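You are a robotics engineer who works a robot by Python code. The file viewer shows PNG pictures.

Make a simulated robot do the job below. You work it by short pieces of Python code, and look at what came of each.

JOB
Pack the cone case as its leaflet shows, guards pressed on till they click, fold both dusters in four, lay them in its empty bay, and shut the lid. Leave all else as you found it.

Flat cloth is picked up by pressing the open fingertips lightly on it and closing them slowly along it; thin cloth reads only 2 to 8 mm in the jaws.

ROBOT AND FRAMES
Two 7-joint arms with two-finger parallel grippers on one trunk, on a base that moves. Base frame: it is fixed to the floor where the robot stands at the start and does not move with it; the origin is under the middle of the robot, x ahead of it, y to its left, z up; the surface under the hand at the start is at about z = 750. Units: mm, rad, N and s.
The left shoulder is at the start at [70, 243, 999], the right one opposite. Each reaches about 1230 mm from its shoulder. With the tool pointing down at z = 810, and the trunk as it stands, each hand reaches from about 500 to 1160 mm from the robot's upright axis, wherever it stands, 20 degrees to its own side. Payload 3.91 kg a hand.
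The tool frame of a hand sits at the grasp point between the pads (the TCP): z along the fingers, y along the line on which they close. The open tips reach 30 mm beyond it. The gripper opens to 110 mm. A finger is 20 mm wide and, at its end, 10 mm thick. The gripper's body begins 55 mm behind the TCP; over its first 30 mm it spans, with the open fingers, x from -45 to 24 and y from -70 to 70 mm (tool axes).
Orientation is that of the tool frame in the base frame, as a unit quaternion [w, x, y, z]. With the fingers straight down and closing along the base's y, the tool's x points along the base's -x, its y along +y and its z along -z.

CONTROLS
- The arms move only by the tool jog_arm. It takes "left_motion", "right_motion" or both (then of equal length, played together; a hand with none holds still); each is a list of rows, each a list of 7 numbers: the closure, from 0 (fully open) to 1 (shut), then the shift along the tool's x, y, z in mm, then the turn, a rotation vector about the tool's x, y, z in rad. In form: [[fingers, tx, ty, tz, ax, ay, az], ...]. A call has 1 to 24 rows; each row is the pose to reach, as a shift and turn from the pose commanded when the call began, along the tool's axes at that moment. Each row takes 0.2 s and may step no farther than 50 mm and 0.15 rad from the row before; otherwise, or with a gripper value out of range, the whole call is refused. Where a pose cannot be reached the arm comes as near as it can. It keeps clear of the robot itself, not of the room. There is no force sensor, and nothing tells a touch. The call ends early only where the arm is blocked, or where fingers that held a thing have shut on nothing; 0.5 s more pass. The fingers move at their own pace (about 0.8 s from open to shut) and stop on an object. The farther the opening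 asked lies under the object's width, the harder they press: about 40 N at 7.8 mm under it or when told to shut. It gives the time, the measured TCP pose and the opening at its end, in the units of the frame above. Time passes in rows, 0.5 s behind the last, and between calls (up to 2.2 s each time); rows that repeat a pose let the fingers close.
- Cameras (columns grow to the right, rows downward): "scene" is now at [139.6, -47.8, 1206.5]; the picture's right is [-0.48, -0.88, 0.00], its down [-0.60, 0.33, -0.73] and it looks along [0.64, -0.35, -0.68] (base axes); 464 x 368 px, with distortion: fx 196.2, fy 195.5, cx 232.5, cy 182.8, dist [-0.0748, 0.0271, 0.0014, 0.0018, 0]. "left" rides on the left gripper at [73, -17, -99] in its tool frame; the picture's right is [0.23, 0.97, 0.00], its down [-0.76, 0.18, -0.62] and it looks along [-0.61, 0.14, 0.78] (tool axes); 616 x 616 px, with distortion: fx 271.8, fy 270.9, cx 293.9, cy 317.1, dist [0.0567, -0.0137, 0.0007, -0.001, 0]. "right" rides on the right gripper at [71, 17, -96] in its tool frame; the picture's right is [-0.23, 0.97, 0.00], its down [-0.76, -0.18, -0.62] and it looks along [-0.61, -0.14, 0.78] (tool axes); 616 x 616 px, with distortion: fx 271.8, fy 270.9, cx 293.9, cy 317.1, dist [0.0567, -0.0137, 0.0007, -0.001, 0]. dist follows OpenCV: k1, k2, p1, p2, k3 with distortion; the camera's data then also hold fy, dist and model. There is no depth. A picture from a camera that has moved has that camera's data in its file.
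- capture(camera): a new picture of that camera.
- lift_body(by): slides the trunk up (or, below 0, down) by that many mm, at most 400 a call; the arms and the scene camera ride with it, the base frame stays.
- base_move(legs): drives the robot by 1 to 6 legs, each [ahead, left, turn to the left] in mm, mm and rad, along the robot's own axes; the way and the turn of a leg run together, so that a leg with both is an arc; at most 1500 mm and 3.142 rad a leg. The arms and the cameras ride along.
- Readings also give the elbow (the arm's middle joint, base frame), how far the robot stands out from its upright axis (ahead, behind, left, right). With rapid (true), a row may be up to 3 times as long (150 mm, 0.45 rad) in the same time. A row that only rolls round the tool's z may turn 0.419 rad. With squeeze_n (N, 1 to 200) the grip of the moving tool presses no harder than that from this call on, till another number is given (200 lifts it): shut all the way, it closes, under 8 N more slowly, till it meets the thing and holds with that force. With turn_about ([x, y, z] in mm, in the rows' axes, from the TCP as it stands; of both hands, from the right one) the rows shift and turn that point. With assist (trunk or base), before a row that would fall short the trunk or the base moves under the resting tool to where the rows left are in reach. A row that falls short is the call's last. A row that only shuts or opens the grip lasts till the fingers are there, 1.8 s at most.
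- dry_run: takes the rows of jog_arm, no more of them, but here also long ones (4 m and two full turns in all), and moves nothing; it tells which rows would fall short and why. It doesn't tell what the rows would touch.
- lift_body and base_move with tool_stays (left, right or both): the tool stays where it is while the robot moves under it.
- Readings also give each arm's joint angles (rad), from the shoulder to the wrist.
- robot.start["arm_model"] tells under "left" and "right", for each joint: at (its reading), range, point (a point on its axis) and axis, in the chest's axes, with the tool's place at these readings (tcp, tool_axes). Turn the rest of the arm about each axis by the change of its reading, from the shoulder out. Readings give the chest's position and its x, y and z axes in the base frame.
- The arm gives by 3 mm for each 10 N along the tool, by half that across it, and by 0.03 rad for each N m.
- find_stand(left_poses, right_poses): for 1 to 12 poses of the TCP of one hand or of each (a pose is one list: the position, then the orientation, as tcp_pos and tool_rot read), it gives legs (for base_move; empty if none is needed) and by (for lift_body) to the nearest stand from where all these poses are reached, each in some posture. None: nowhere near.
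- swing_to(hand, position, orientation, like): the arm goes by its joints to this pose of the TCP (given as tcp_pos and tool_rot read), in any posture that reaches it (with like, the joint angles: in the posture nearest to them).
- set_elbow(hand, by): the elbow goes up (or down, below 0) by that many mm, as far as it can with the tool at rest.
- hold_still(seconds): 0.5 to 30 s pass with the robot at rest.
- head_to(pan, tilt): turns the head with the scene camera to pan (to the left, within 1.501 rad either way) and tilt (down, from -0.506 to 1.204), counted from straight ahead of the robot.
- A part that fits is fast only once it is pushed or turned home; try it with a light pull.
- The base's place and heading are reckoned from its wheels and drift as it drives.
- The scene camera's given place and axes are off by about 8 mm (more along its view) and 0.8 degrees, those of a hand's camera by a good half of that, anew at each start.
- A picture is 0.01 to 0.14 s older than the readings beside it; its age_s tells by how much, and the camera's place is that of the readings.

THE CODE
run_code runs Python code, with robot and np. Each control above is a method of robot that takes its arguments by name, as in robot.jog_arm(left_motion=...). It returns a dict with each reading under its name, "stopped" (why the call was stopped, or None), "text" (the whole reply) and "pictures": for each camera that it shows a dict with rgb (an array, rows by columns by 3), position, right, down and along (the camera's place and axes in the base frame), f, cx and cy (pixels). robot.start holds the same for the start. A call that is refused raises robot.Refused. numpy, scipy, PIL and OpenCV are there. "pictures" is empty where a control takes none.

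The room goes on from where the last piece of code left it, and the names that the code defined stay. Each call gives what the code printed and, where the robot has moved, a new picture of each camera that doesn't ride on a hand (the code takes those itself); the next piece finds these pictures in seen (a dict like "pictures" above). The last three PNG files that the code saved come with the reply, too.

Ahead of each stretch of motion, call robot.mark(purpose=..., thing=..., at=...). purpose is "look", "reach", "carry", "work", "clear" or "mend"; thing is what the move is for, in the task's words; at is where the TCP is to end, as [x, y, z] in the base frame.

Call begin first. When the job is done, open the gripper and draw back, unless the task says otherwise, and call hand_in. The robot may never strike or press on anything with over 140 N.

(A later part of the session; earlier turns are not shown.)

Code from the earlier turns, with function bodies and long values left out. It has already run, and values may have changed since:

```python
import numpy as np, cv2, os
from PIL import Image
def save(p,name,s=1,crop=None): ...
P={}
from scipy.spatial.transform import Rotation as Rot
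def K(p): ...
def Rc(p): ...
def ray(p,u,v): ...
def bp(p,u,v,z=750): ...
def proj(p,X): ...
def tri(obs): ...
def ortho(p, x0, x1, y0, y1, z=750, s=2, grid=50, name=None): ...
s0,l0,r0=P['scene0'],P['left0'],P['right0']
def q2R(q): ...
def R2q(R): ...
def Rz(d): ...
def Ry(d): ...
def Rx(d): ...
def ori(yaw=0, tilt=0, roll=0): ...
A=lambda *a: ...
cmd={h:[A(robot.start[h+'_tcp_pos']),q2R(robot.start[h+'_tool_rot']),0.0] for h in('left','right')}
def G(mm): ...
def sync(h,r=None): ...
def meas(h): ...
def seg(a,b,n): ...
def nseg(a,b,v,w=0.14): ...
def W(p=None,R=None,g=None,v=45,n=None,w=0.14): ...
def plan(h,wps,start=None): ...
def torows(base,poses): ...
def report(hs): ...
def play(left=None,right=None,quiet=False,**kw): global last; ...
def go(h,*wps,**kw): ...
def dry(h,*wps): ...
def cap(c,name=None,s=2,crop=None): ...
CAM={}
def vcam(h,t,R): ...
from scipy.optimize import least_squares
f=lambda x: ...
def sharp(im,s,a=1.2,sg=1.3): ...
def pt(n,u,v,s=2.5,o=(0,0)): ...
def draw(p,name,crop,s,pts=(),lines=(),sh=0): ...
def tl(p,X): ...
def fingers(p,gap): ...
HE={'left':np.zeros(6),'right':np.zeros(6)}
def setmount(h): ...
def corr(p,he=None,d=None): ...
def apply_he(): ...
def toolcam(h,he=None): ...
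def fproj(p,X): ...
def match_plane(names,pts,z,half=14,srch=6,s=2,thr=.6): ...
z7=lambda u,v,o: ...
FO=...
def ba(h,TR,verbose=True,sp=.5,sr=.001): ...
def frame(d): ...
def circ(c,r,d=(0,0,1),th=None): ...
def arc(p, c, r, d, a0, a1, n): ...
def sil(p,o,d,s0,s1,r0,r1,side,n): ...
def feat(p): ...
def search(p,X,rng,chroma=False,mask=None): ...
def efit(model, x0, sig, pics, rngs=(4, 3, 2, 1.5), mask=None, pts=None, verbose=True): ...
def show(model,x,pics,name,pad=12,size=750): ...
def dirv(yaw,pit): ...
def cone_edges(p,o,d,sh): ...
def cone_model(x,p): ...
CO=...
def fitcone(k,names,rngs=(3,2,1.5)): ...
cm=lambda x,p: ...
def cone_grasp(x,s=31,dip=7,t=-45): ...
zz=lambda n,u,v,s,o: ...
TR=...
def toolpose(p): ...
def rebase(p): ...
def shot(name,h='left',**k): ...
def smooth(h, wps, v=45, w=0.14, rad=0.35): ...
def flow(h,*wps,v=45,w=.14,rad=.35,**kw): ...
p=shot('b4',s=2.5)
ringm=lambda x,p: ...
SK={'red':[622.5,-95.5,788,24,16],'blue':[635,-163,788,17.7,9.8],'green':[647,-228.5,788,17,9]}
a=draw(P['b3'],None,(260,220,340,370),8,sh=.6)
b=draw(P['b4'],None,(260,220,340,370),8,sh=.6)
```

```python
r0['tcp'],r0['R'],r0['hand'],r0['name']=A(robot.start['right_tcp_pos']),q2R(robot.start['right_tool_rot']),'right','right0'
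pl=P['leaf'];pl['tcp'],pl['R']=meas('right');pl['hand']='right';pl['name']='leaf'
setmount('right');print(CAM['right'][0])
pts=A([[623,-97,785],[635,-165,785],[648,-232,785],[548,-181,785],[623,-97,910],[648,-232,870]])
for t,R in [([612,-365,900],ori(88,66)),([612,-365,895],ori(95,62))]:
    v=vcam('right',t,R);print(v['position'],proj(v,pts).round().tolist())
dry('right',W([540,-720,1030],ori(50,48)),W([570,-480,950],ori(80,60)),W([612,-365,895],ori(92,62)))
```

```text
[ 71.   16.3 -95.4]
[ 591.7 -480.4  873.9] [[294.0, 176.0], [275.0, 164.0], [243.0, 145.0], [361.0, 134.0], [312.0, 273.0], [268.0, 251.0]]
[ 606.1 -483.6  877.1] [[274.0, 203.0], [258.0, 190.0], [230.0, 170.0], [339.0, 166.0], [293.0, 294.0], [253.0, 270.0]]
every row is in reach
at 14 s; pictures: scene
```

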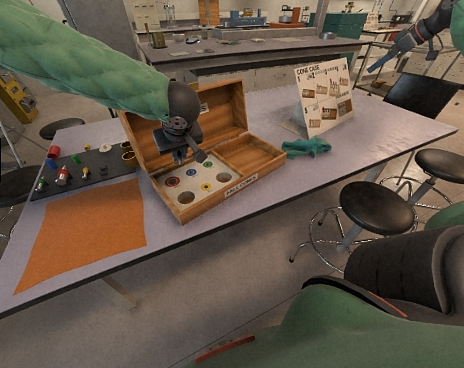

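```python
def inhand(x,t,R): return R.T@(x[:3]-t),R.T@dirv(x[3],x[4])
t2,R2=toolpose(P['b2']);hb,hd=inhand(CO['blue'],t2+A(.6,-.3,-.7),R2);print(hb,np.round(hd,3).tolist())
def upright(hd,yaw):
    R=ori(yaw,45);v=R@hd;ax=np.cross(v,[0,0,1]);return Rot.from_rotvec(ax/np.linalg.norm(ax)*np.arcsin(np.linalg.norm(ax))).as_matrix()@R
Ri=upright(hd,0);ti=A(*SK['blue'][:2],785+15)-Ri@hb;print(ti)
robot.mark(purpose='look',thing='blue socket from the side',at=[607,-368,897])
rp=smooth('right',[W([540,-720,1030],ori(50,48)),W([570,-480,950],ori(78,62)),W([607,-368,897],ori(88,69))])
play(right=rp[:9]);shot('r1','right',s=0)
play(right=rp[9:],left=smooth('left',[W(ti+A(-4,3,25),Ri),W(ti)],v=16))
shot('b5',s=2.5);shot('r2','right',s=2.5);
```

```text
[16.   0.4 46. ] [-0.713, 0.002, -0.701]
[ 613.9 -165.6  843.7]
right tcp [ 556.1 -585.1  987.5] err [-0.6  1.   2.1] rot err(deg) [0.1 0.  0.1] gap 110.0 t 16.6
left tcp [ 612.7 -165.5  843.9] err [-1.2  0.1  0.2] rot err(deg) [-0.2 -0.2  0.1] gap 14.8 t 18.4
right tcp [ 605.3 -366.9  899. ] err [-1.7  1.1  2. ] rot err(deg) [-0.   0.1  0.1] gap 110.0 t 18.4
at 18 s; pictures: scene, b5.png, r2.png
```

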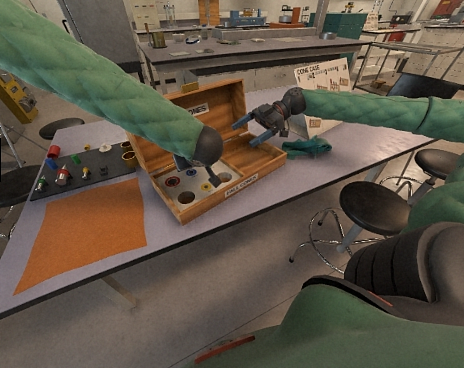

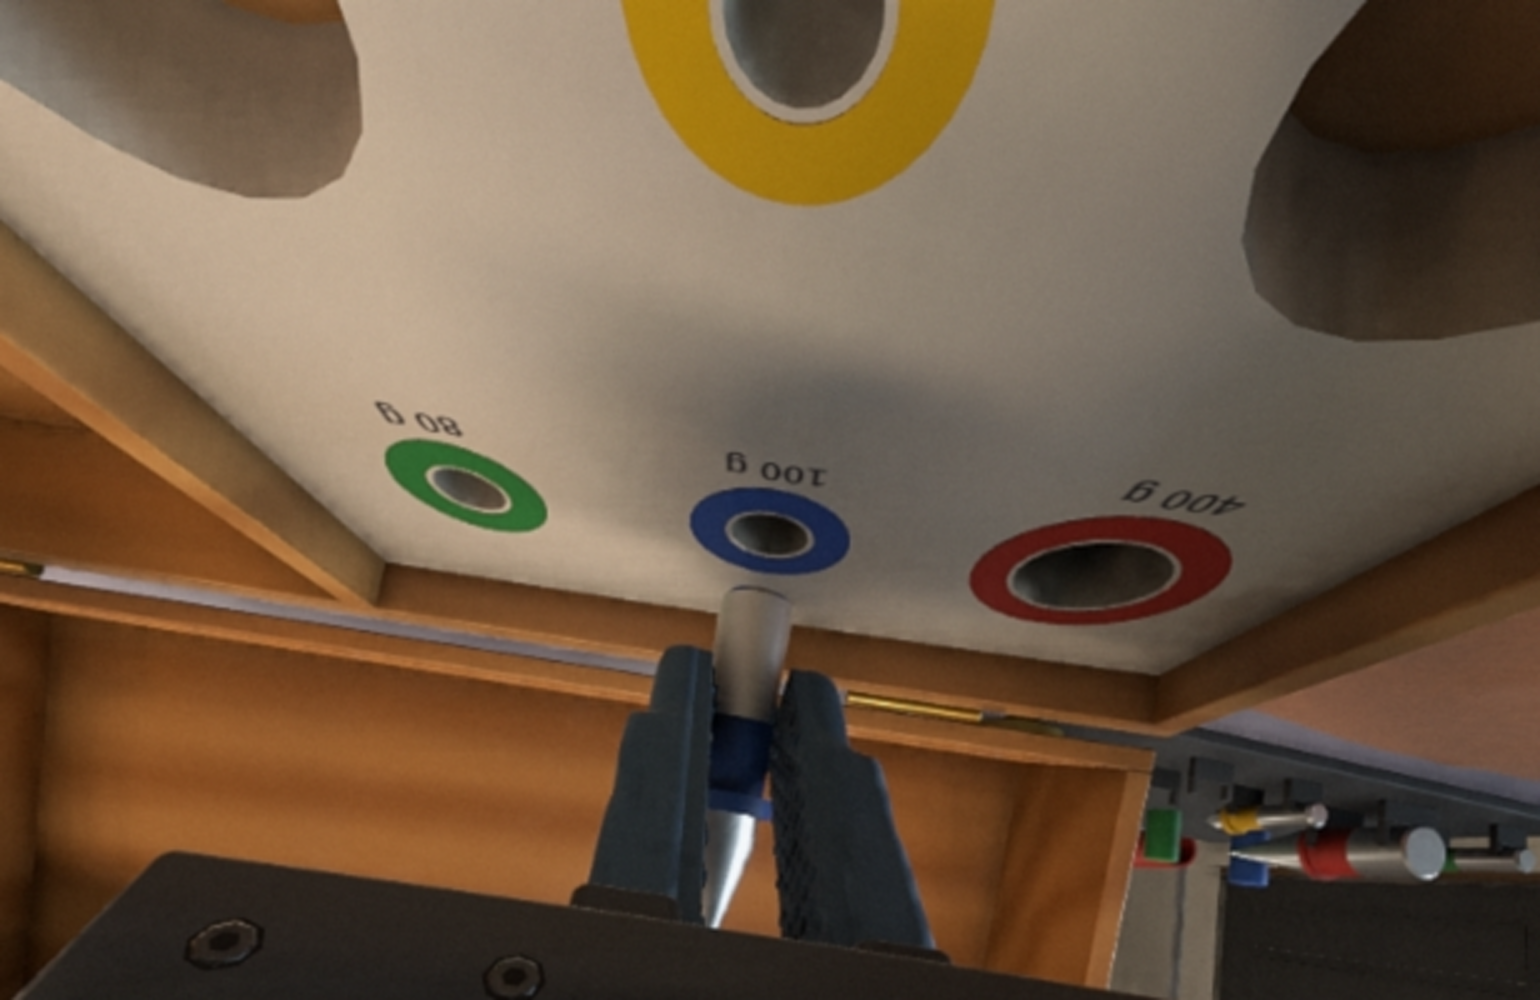

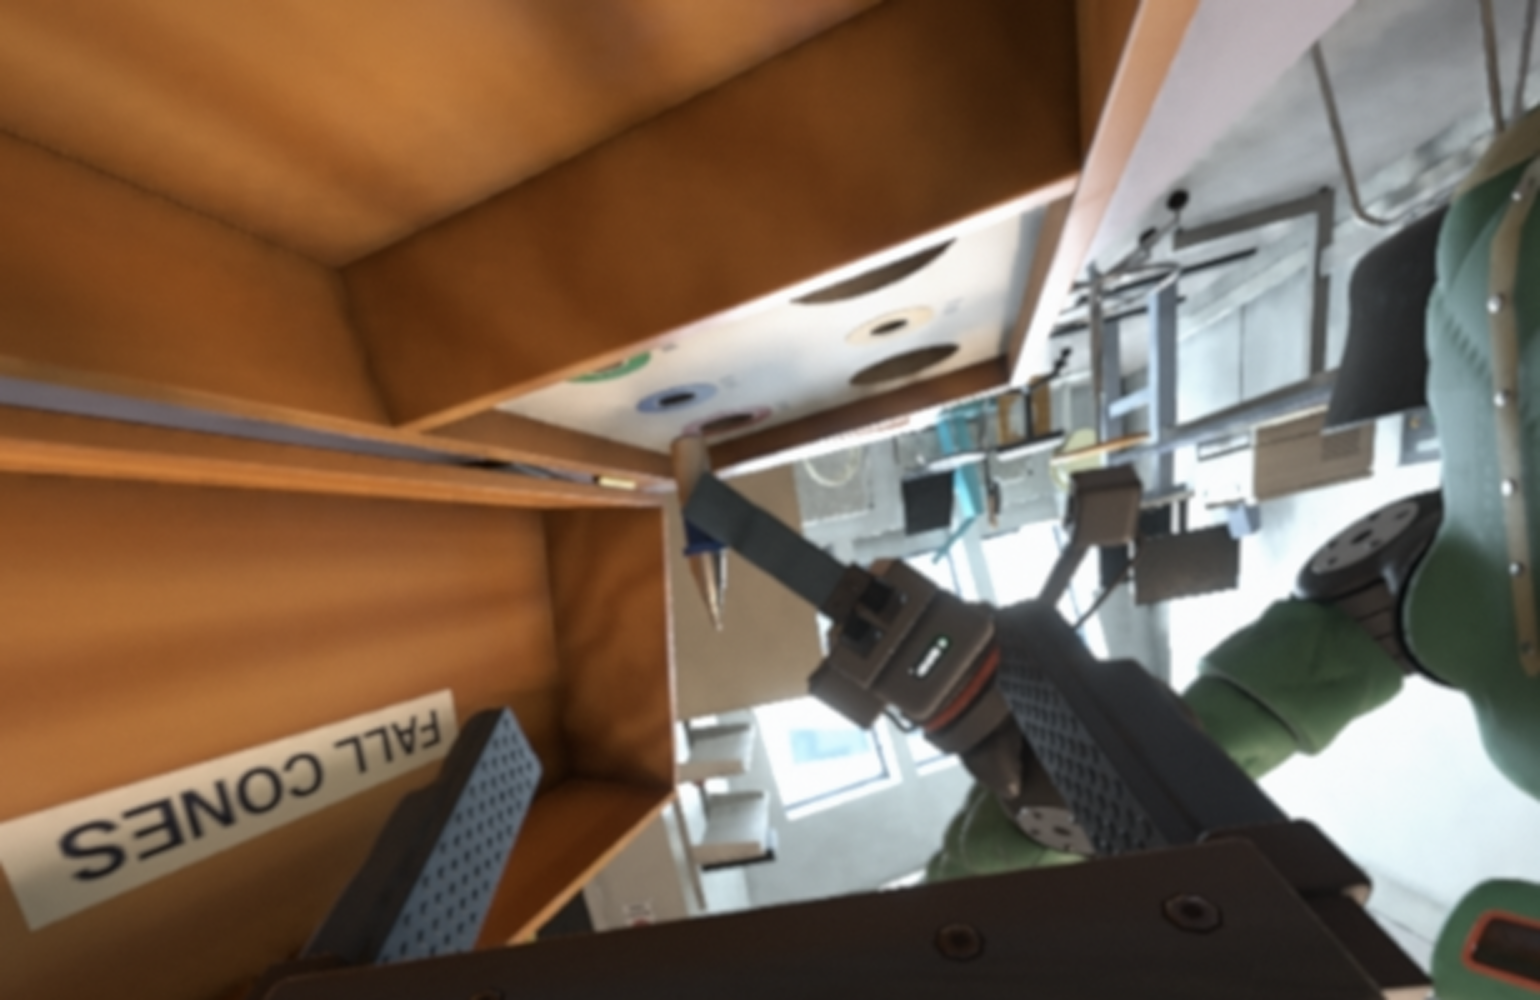

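```python
def ring_obs(k,n,rngs=(3,2,1.5)):
    x=efit(ringm,SK[k],[3,3,.001,.3,.3],[P[n]],rngs,verbose=False);return (n,*fproj(P[n],x[:3])[0]),x
RT=[]
for k in ['red','blue','green']:
    ob=[ring_obs(k,n) for n in ['left0','b4','b5']];RT.append([o[0] for o in ob]);print(k,[np.round(o[1],2).tolist() for o in ob])
TRc=TR
he,X=ba('left',TR+RT);HE['left']=he;apply_he();print(np.round(X[-3:],2).tolist())
for k,x in zip(['red','blue','green'],X[-3:]): SK[k][:3]=x
c=bp(*pt('b5',805,10),785);SK['yellow']=efit(ringm,[*c,15.5,8.3],[5,5,.3,1,1],[P['b4'],P['b5'],P['left0']],(8,5,3,2))
holem=lambda x,p:[(circ(x[:3],x[3]),False)]
for k in SK: print(k,end=' ');efit(holem,[*SK[k][:3],SK[k][4]-1.5],[.5,.5,.01,1],[P['b5']],(1.2,1))
p=P['r2']
a=draw(p,None,(110,270,230,370),7,lines=fingers(p,110));b=draw(p,None,(380,220,480,320),7,lines=fingers(p,110))
Image.fromarray(np.hstack([a,b])).save('a.png')
p=P['right0'];p.update(corr(p))
a=draw(p,None,(140,270,240,370),7,lines=fingers(p,110));b=draw(p,None,(380,220,480,320),7,lines=fingers(p,110))
Image.fromarray(np.hstack([a,b])).save('b.png')
draw(P['r2'],'c.png',(220,100,400,260),8,lines=[circ(SK[k][:3],SK[k][3]) for k in SK]+fingers(P['b5'],14.8+20)[1:],sh=1);
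```

```text
red [[623.1, -96.77, 784.82, 24.15, 16.41], [622.88, -96.55, 784.82, 24.1, 16.38], [622.35, -97.15, 784.82, 23.97, 16.18]]
blue [[635.76, -165.38, 784.98, 17.7, 10.16], [635.43, -164.94, 784.98, 17.7, 10.1], [634.86, -165.2, 784.98, 17.64, 9.92]]
green [[648.18, -232.32, 784.84, 16.68, 9.15], [647.9, -231.55, 784.84, 16.68, 9.13], [647.58, -231.42, 784.84, 16.63, 8.98]]
he [-1.92, -0.16, 2.21] [0.65, -0.0, 0.09] sd [0.31, 0.39, 0.53] [0.13, 0.11, 0.08] fp [-0.21, 0.34, -0.06] rms 0.41097008122275075
b1 [0.1 0.3 0.1] [-0.07, 0.01, 0.04]
b4 [-0.1  0.   0. ] [-0.0, -0.0, -0.01]
b5 [-0.   0.1 -0.1] [-0.0, -0.0, -0.0]
left0 [ 0.3 -0.   0.2] [-0.0, 0.01, -0.01]
m1 [-0.2 -0.3  0. ] [0.03, -0.0, 0.02]
m2 [-0.1 -0.  -0.4] [0.06, 0.01, -0.05]
[[623.38, -96.45, 784.33], [636.02, -165.05, 784.47], [648.3, -231.67, 784.6]]
fit [547.68, -181.12, 784.66, 16.26, 8.35] n 97 rms 0.65
red fit [622.96, -96.73, 784.33, 14.79] n 45 rms 0.62
blue fit [635.49, -165.05, 784.47, 8.22] n 52 rms 0.49
green fit [649.05, -232.04, 784.6, 8.22] n 47 rms 0.58
yellow fit [547.5, -181.12, 784.66, 7.1] n 29 rms 0.34
at 18 s; pictures: a.png, b.png, c.png
```

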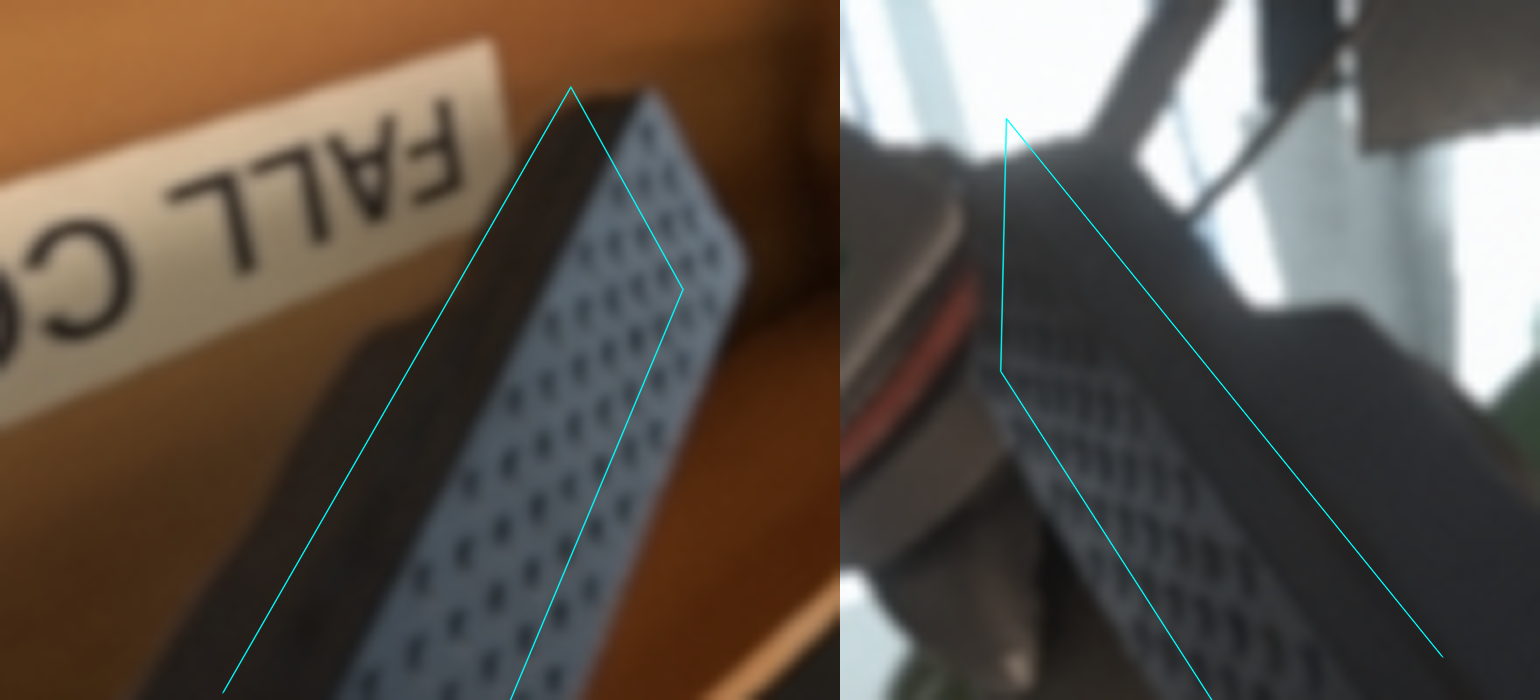

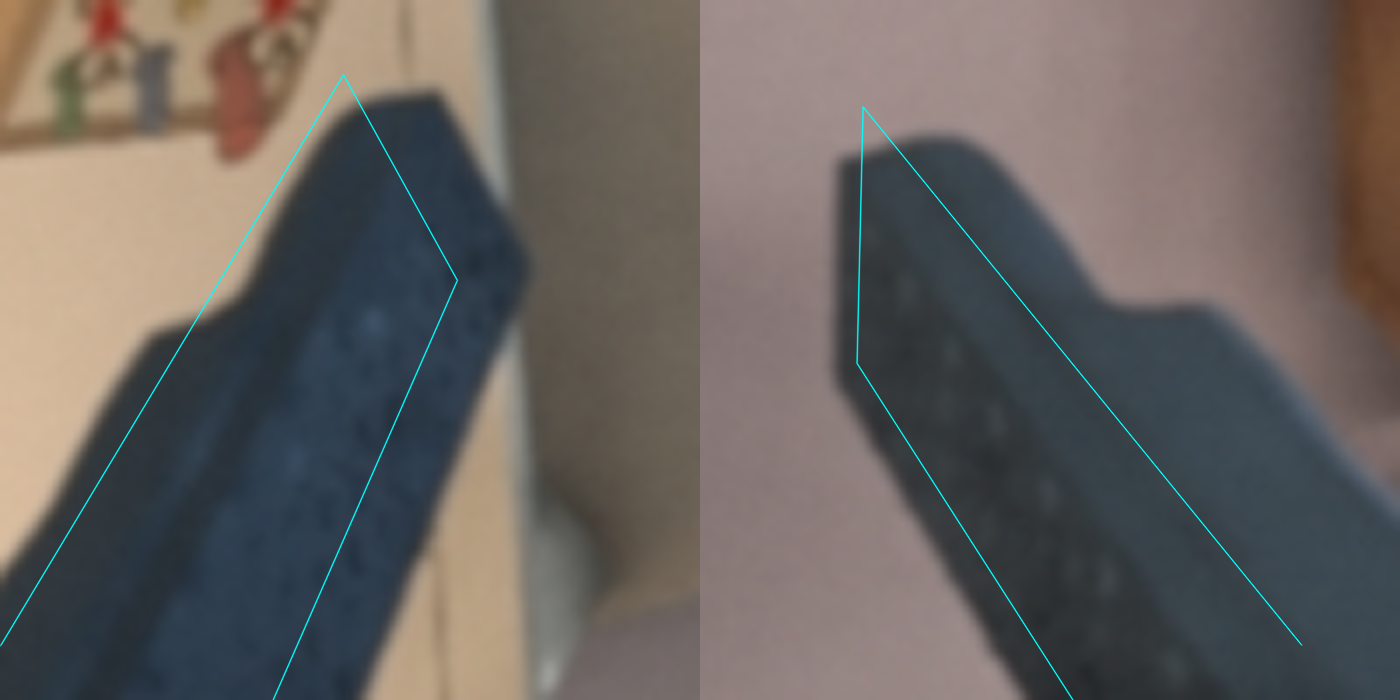

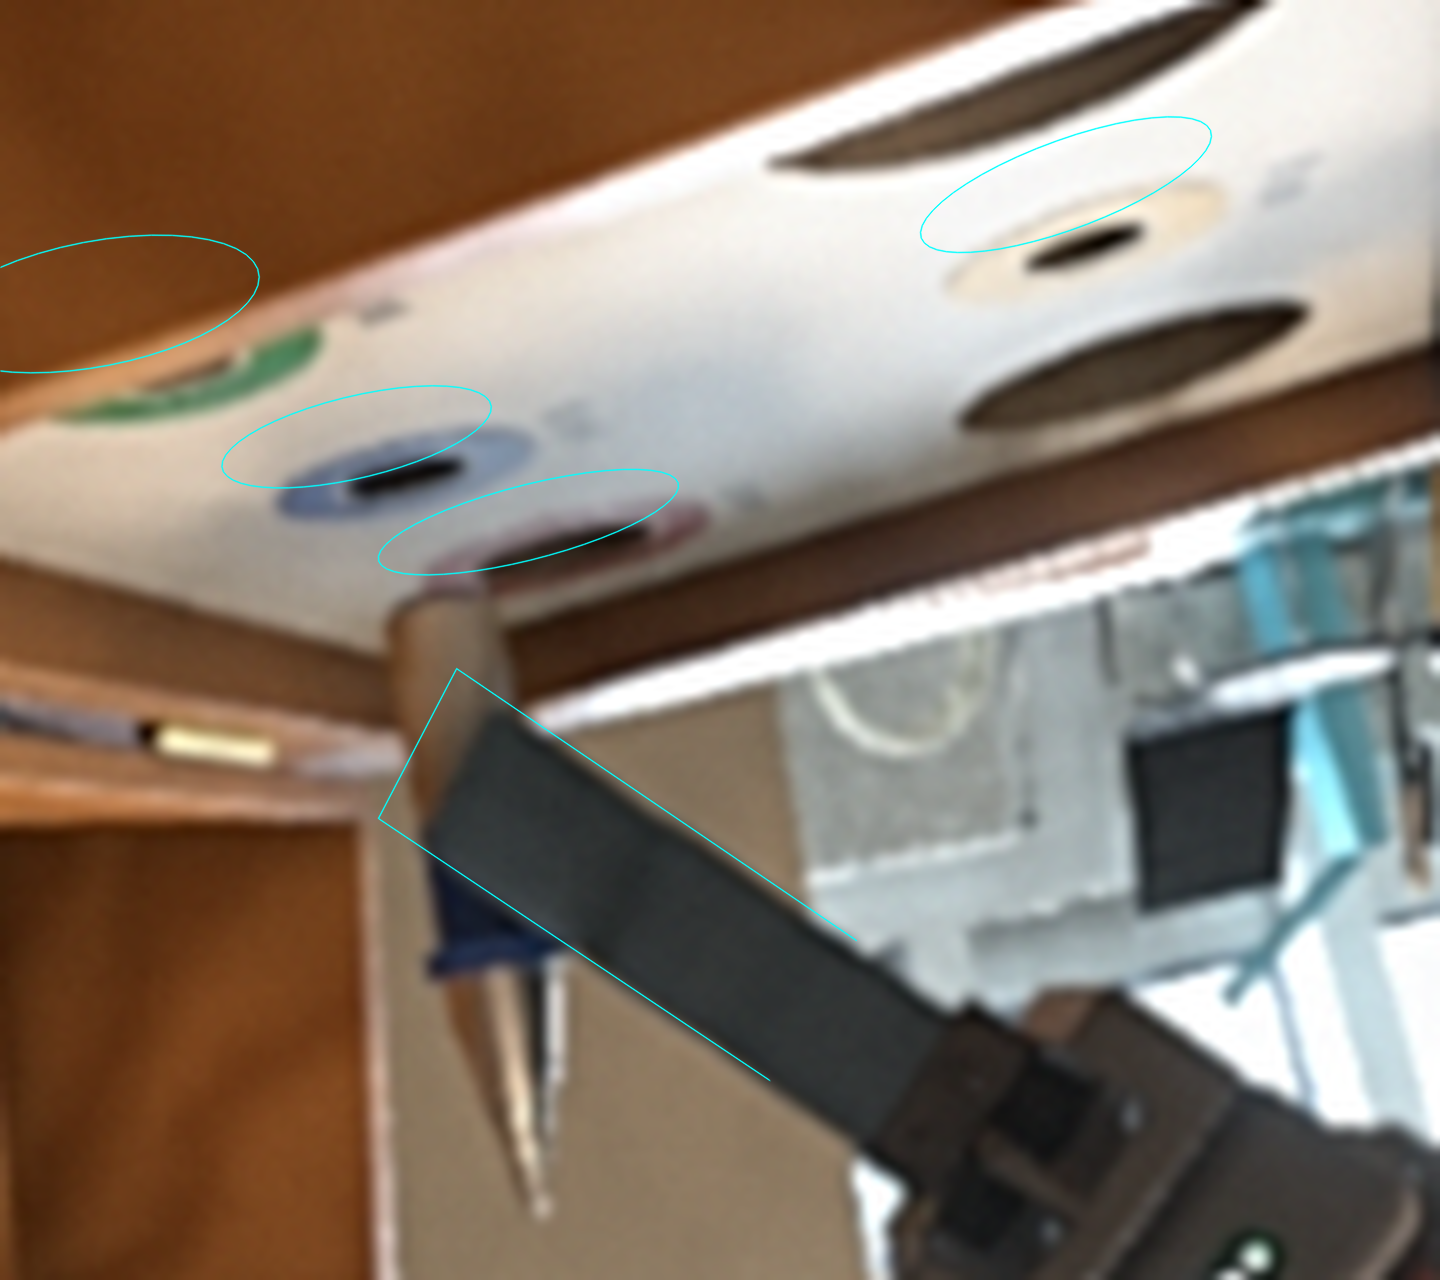

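```python
FO['right']=[(110,-1,1,z7(441,91,(140,270))),(110,-1,-1,z7(538,264,(140,270))),(110,1,1,z7(137,159,(380,220))),(110,1,-1,z7(135,382,(380,220)))]
o=(220,100)
KO=[('r2',SK['blue'][:3],zz('',406,476,8,o)[1:]),('r2',SK['yellow'][:3],zz('',1085,246,8,o)[1:]),('r2',SK['red'][:3],zz('',563,546,8,o)[1:])]
def calR(KO):
    def res(x):
        r=[x[:3]/4,x[3:6]/.007,x[6:9]/.7,x[9:12]/.0015];tc=toolcam('right',x[:6])
        for gap,sy,sx,uv in FO['right']: r.append((fproj(tc,A(sx*9.8,sy*(gap/2+.34),29.94))[0]-uv)/.6)
        for n,X,uv in KO: r.append((fproj(corr(P[n],x[:6],x[6:] if n=='r2' else None),X)[0]-uv)/.3)
        return np.concatenate(r)
    s=least_squares(res,np.zeros(12),x_scale='jac');print(np.round(s.x[:3],2).tolist(),np.round(np.degrees(s.x[3:6]),2).tolist(),s.x[6:9],np.degrees(s.x[9:]),s.fun[12:]);return s.x
x=calR(KO);HE['right']=x[:6];DR2=x[6:];apply_he()
P['r2'].update(corr(P['r2'],None,DR2))
t5,R5=toolpose(P['b5']);b=t5+R5@hb;d=R5@hd;print('pred butt',b,d)
def cone_outline(p,o,d,sh,sc=6):
    rs,rc,rr,s1,s2,s3,L=sh;E=[]
    for sd in(1,-1): E+=[sil(p,o,d,0,s1,rs,rs,sd,5),sil(p,o,d,s1,s2,rc,rc,sd,5),sil(p,o,d,s2,s3,rr,rr,sd,3),sil(p,o,d,s3+sc,L,rs,0,sd,5)]
    return E+[circ(o,rs,d),circ(o+d*s3,rr,d)]
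sh=CO['blue'][5:].copy();sh[0]=7.6
a=draw(P['r2'],None,(245,145,315,260),10,lines=[circ(SK[k][:3],SK[k][3]) for k in SK]+cone_outline(P['r2'],b,d,sh),sh=1)
c=draw(P['b5'],None,(270,190,340,305),10,lines=[circ(SK[k][:3],SK[k][3]) for k in SK]+cone_outline(P['b5'],b,d,sh),sh=.5)
Image.fromarray(np.hstack([a,c])).save('a.png')
draw(P['r1'],'b.png',(0,0,616,400),2,lines=[circ(SK[k][:3],SK[k][3]) for k in SK]);
```

```text
[-2.0, 0.27, -13.71] [-0.45, -0.21, -0.4] [-0.6 -0.2 -0. ] [-0. -0. -0.] [ 0.2 -1.2 -0.3  1.3  0.5 -0.2 -0.1  0.4 -0.3 -0.4 -0.5 -0.3  0.5  0.8]
pred butt [ 634.9 -164.8  800.1] [-0.  0.  1.]
at 18 s; pictures: a.png, b.png
```

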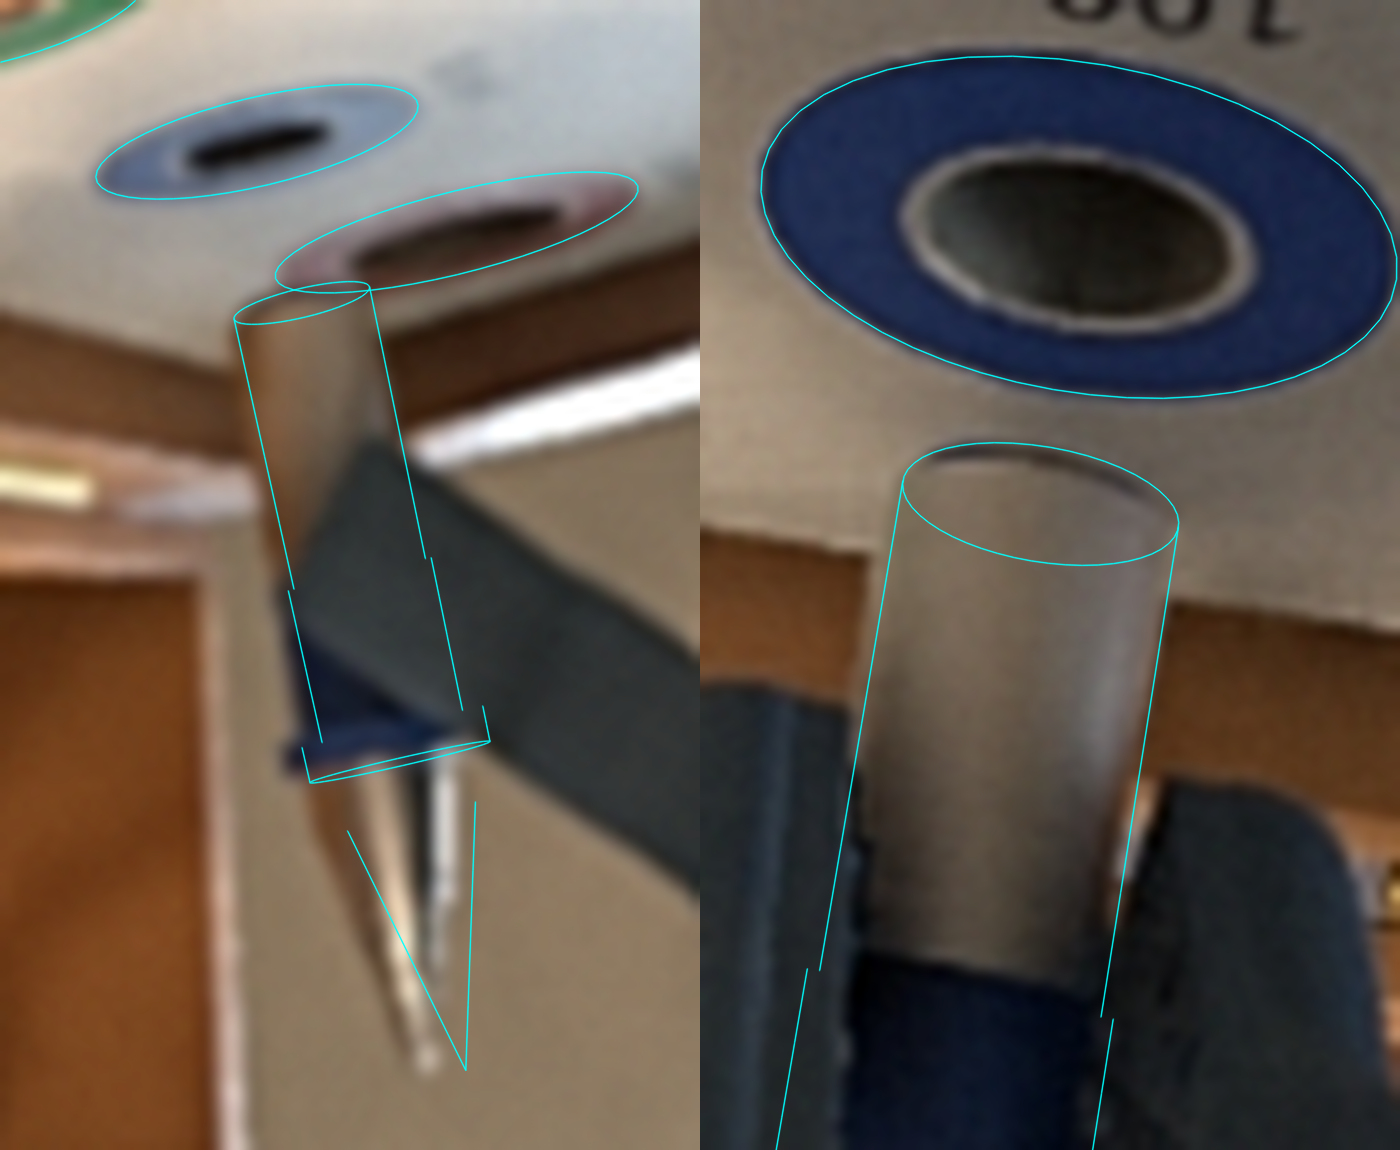

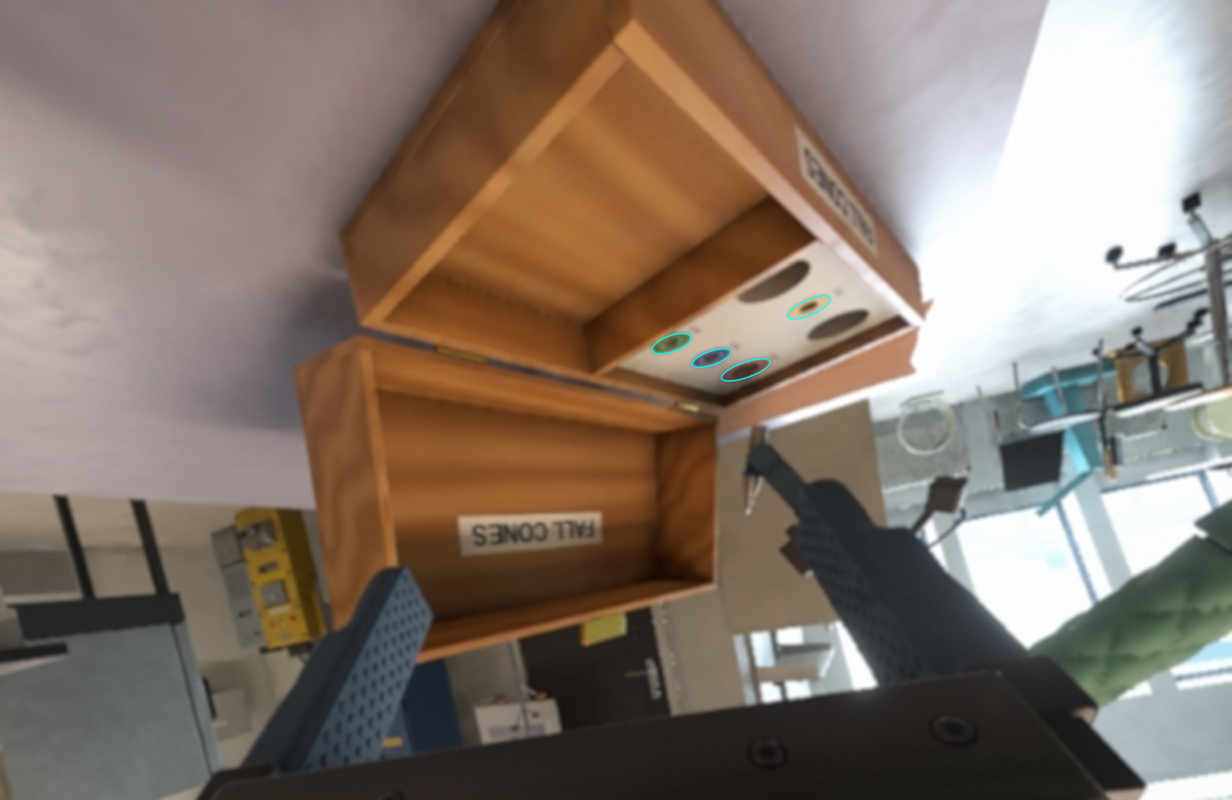

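```python
def side(name):
    p=shot(name,'right',s=0,n=4);p.update(corr(p,None,DR2));return p
def updir(a,b): v=A(np.tan(np.radians(a)),np.tan(np.radians(b)),1);return v/np.linalg.norm(v)
def held_model(sh):
    def m(x,p):
        o=x[:3];d=updir(x[3],x[4]);rs=x[5];rr=sh[2];E=[]
        if p['hand']=='left':
            for sd in(1,-1): E.append((sil(p,o,d,2,11,rs,rs,sd,10),False))
            E.append((arc(p,o+d*sh[3],sh[1],d,-25,25,8),False));E.append((arc(p,o+d*sh[5],rr,d,-25,35,8),False))
        else:
            for sd in(1,-1):
                E.append((sil(p,o,d,2,11,rs,rs,sd,6),False))
                E.append((sil(p,o,d,sh[5]+10,sh[6]-6,rs*(sh[6]-sh[5]-10)/(sh[6]-sh[5]-x[6]),rs*6/(sh[6]-sh[5]-x[6]),sd,10),False))
        return E
    return m
def fitheld(k,pl,pr,x0,tip=None,rngs=(2.5,2,1.5),sig=(2,2,2,3,3,.3,2)):
    sh=CO[k][5:];m=held_model(sh)
    f=None if tip is None else (lambda y:(fproj(pr,y[:3]+updir(y[3],y[4])*(sh[6]))[0]-tip)/.3)
    x=efit(m,x0,sig,[pl,pr],rngs,pts=f);s2=sh.copy();s2[0]=x[5];ims=[]
    for p,s in((pr,10),(pl,10)):
        c=fproj(p,x[:3]+A(0,0,35 if p is pr else 12))[0].astype(int)
        ims.append(draw(p,None,(c[0]-38,c[1]-62,c[0]+38,c[1]+62),s,lines=[circ(SK[j][:3],SK[j][3]) for j in SK]+cone_outline(p,x[:3],updir(x[3],x[4]),s2),sh=.7))
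    Image.fromarray(np.hstack(ims)).save('a.png');return x
x=fitheld('blue',P['b5'],P['r2'],[*(b+A(0,0,.5)),3,0,7.7,6],tip=A(zz('',428,1066,10,(245,145))[1:]))
print('ring here',ring_obs('blue','b5')[1])
```

```text
fit [635.06, -165.6, 799.34, 3.12, 2.3, 7.95, 3.02] n 64 rms 0.93
ring here [ 635.9 -165.1  784.5   17.8   10. ]
at 18 s; pictures: a.png
```

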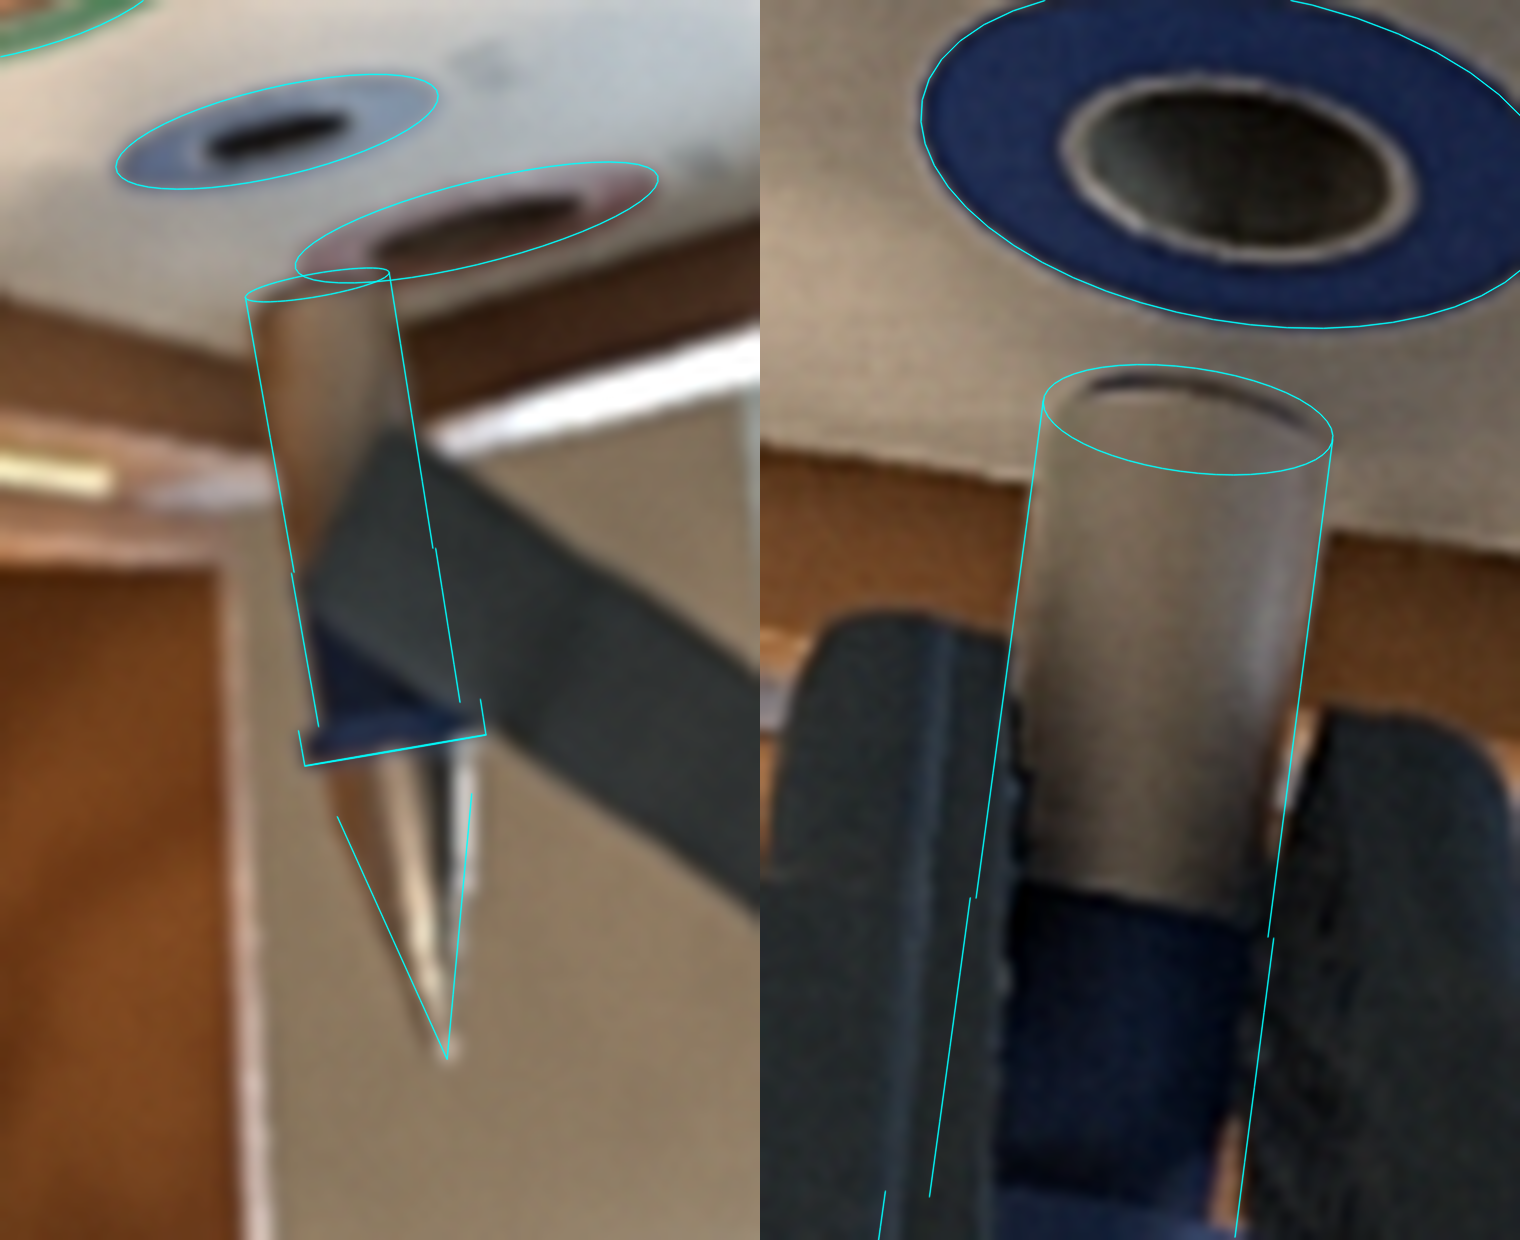

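```python
x=fitheld('blue',P['b5'],P['r2'],[*(b+A(0,0,.5)),3,0.2,7.8,6],tip=A(zz('',428,1066,10,(245,145))[1:]),sig=(2,2,1,3,.1,.2,.3))
def sethold(x,p):
    t,R=toolpose(p);return R.T@(x[:3]-t),R.T@updir(x[3],x[4])
hb,hd=sethold(x,P['b5']);print(hb,np.round(hd,3).tolist())
rebase(P['b5']);Ri=upright(hd,0)
go('left',W(A(*SK['blue'][:2],787.5)-Ri@hb,Ri,n=3))
pl=shot('b6',s=0);pr=side('r3');t,R=toolpose(pl);b=t+R@hb;d=R@hd;print('pred',b,np.degrees(d[:2]))
x=fitheld('blue',pl,pr,[*b,*np.degrees(d[:2]),x[5],6],sig=(1,1,.5,1,.1,.05,.3),rngs=(1.5,1.2))
```

```text
fit [635.12, -165.26, 799.47, 2.84, 0.21, 7.96, 6.01] n 63 rms 0.93
[16.2 -0.1 46.6] [-0.749, 0.004, -0.663]
left tcp [ 612.  -165.2  830.2] err [ 0.1 -0.  -0.4] rot err(deg) [0.2 0.1 0. ] gap 14.8 t 19.6
pred [ 636.6 -164.8  786.8] [ 0.1 -0.1]
fit [637.33, -164.78, 786.65, 0.62, -0.1, 7.89, 6.03] n 60 rms 0.79
at 20 s; pictures: scene, a.png
```

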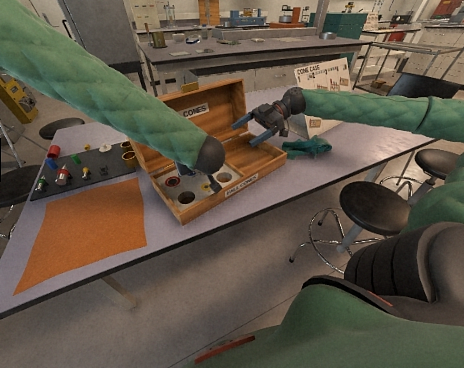

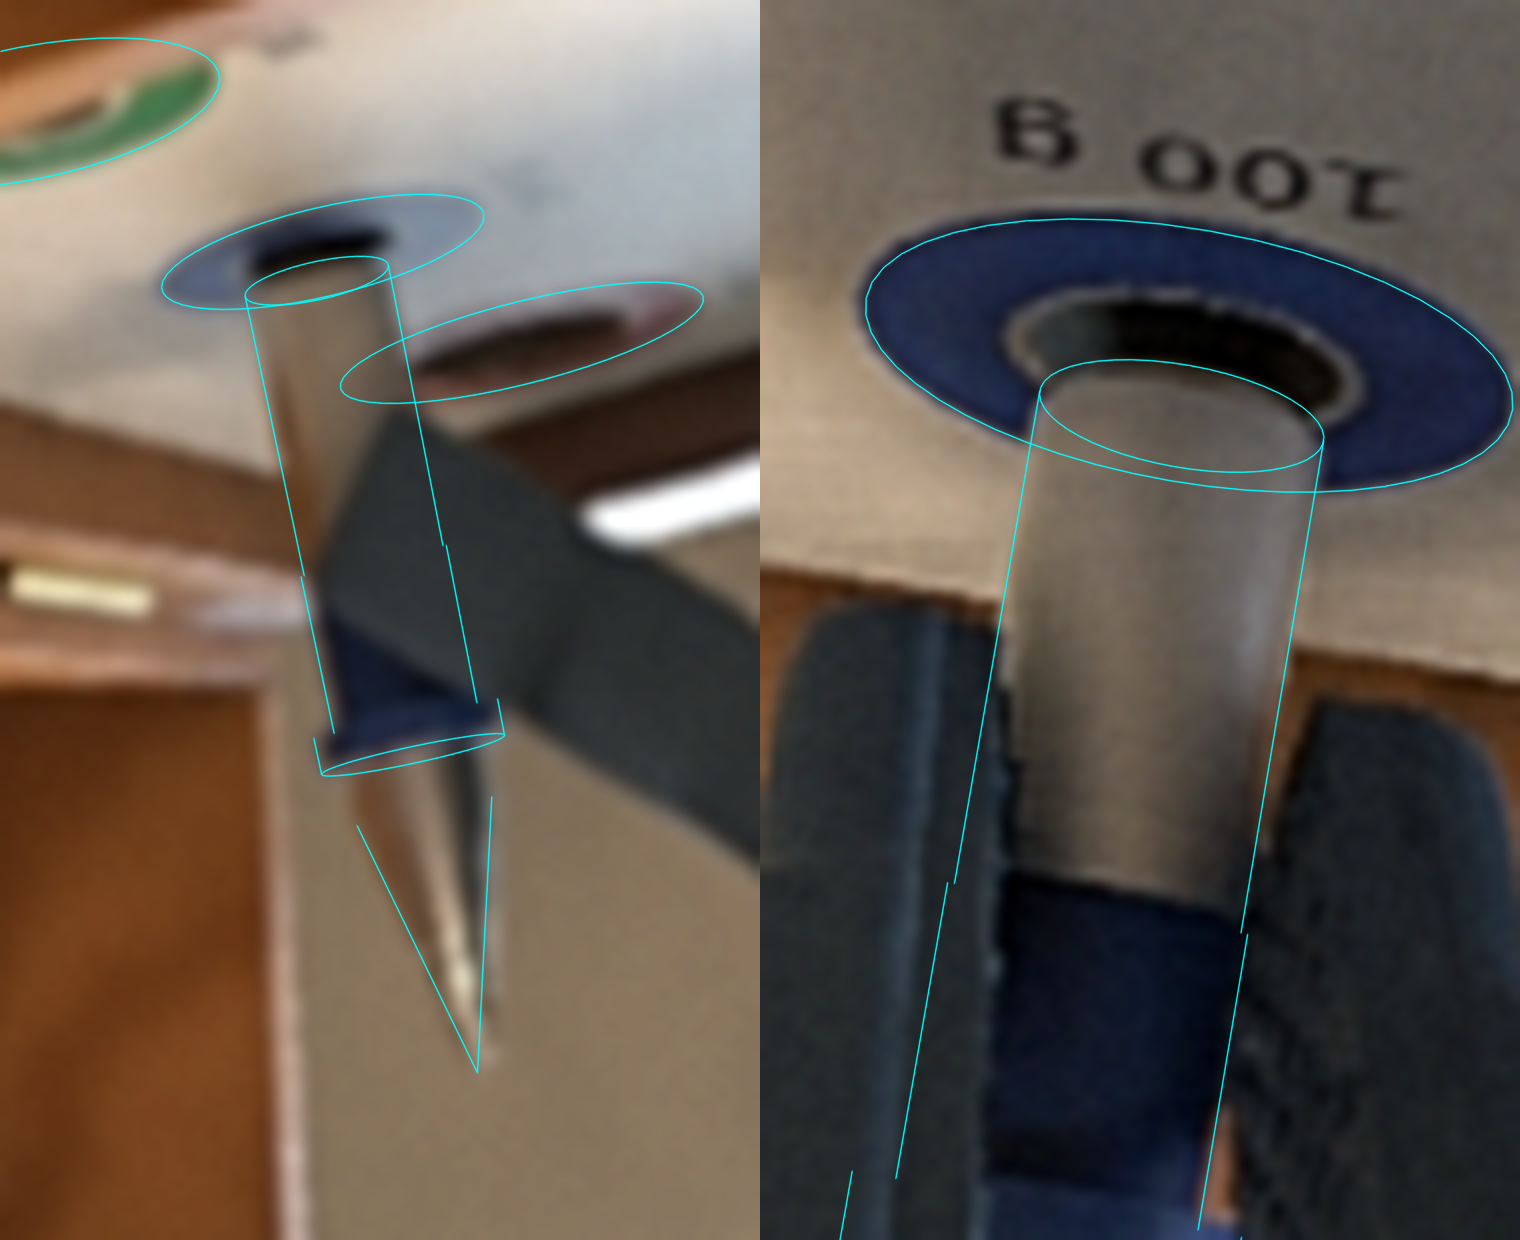

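```python
def register(p,ks,rngs=(2,1.5,1.2)):
    # small turn of the camera so that the rings fall on their pictures
    base=dict(p);R0=Rc(p)
    def cam(y):
        q=dict(base);q['right'],q['down'],q['along']=(R0@Rot.from_rotvec([y[0]/272,y[1]/272,0]).as_matrix()).T;return q
    feat(p);base['_f']=p['_f'];y=np.zeros(2);Xs=[circ(SK[k][:3],SK[k][3]) for k in ks]
    for rng in rngs:
        ob=[search(cam(y),X,rng,True) for X in Xs]
        def res(z):
            d=np.concatenate([((fproj(cam(z),X)-e)*n).sum(1)[ok] for X,(e,n,ok) in zip(Xs,ob)])-z[2]*0;d=d/.3
            return np.sign(d)*np.sqrt(np.log1p(d*d))
        y=least_squares(res,np.r_[y,0]).x[:2]
    p.update(cam(y));print('reg',p['name'],np.round(y,2).tolist())
register(pl,['blue']);register(pr,['blue','yellow'])
x=fitheld('blue',pl,pr,[*b,*np.degrees(d[:2]),x[5],6],sig=(1,1,1,1,.1,.05,.3),rngs=(1.5,1.2))
dx=SK['blue'][:2]-x[:2];print(dx)
c=cmd['left'][0].copy()
go('left',W(c+A(*dx,-.3),n=1),W(n=1),W(c+A(*dx,-5),n=2))
pl=shot('b7',s=0);pr=side('r4')
def both(pl,pr,X,name='a.png',w=45,hh=62,s=8):
    ims=[]
    for p in(pr,pl):
        c=fproj(p,A(X))[0].astype(int);c=np.clip(c,[w,hh],[616-w,616-hh]);ims.append(draw(p,None,(c[0]-w,c[1]-hh,c[0]+w,c[1]+hh),s,sh=.7))
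    Image.fromarray(np.hstack(ims)).save(name)
both(pl,pr,SK['blue'][:3]+A(0,0,20))
```

```text
reg b6 [-0.36, 0.21]
reg r3 [-0.22, -0.08]
fit [637.56, -164.56, 786.89, 0.06, -0.1, 7.83, 6.03] n 56 rms 0.76
[-1.5 -0.5]
left tcp [ 610.6 -165.3  825. ] err [ 0.2  0.3 -0.6] rot err(deg) [ 0.   0.1 -0. ] gap 14.8 t 20.9
at 21 s; pictures: scene, a.png
```

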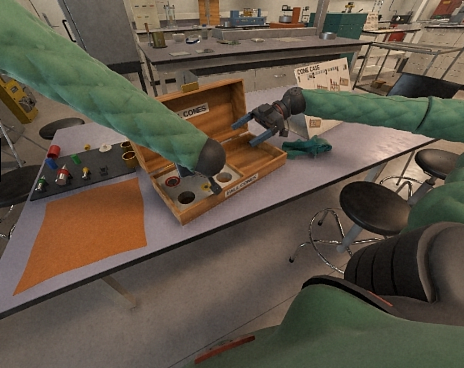

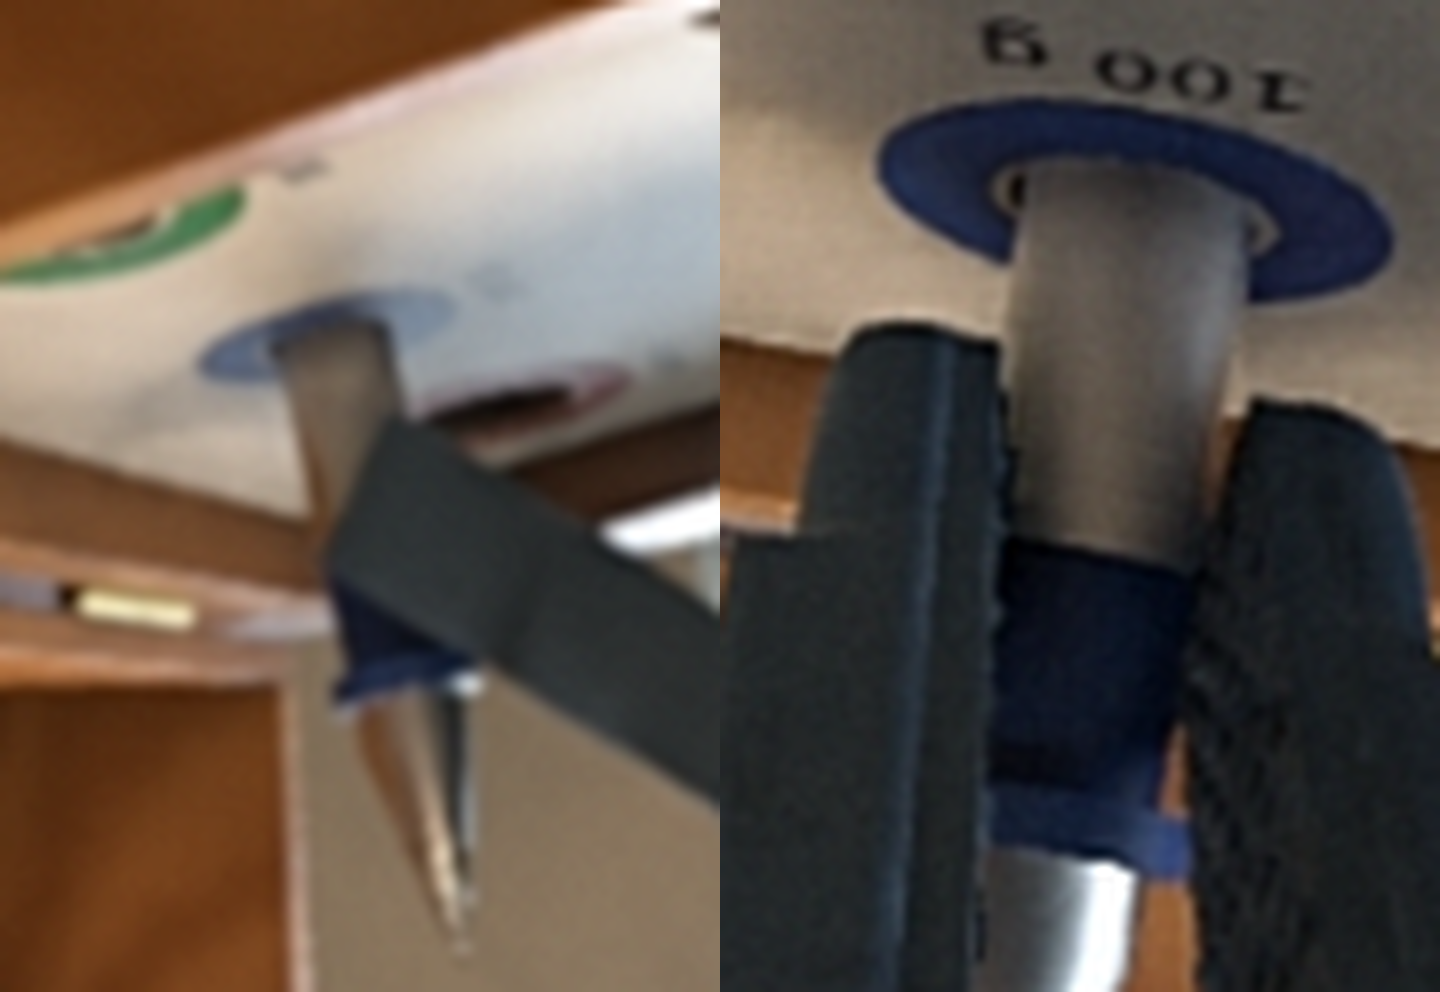

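```python
c=cmd['left'][0].copy()
go('left',W(c+A(0,0,-8.5),n=3))
robot.mark(purpose='clear',thing='blue cone',at=cmd['left'][0].tolist())
go('left',W(g=G(38),n=1))
pl=shot('b8',s=0);pr=side('r5');both(pl,pr,SK['blue'][:3]+A(0,0,20))
```

```text
left tcp [ 610.6 -165.3  816.9] err [ 0.2  0.3 -0.2] rot err(deg) [ 0.   0.1 -0. ] gap 14.8 t 21.9
left tcp [ 610.6 -165.8  816.4] err [ 0.2 -0.2 -0.7] rot err(deg) [0.2 0.2 0. ] gap 37.8 t 22.5
at 23 s; pictures: scene, a.png
```

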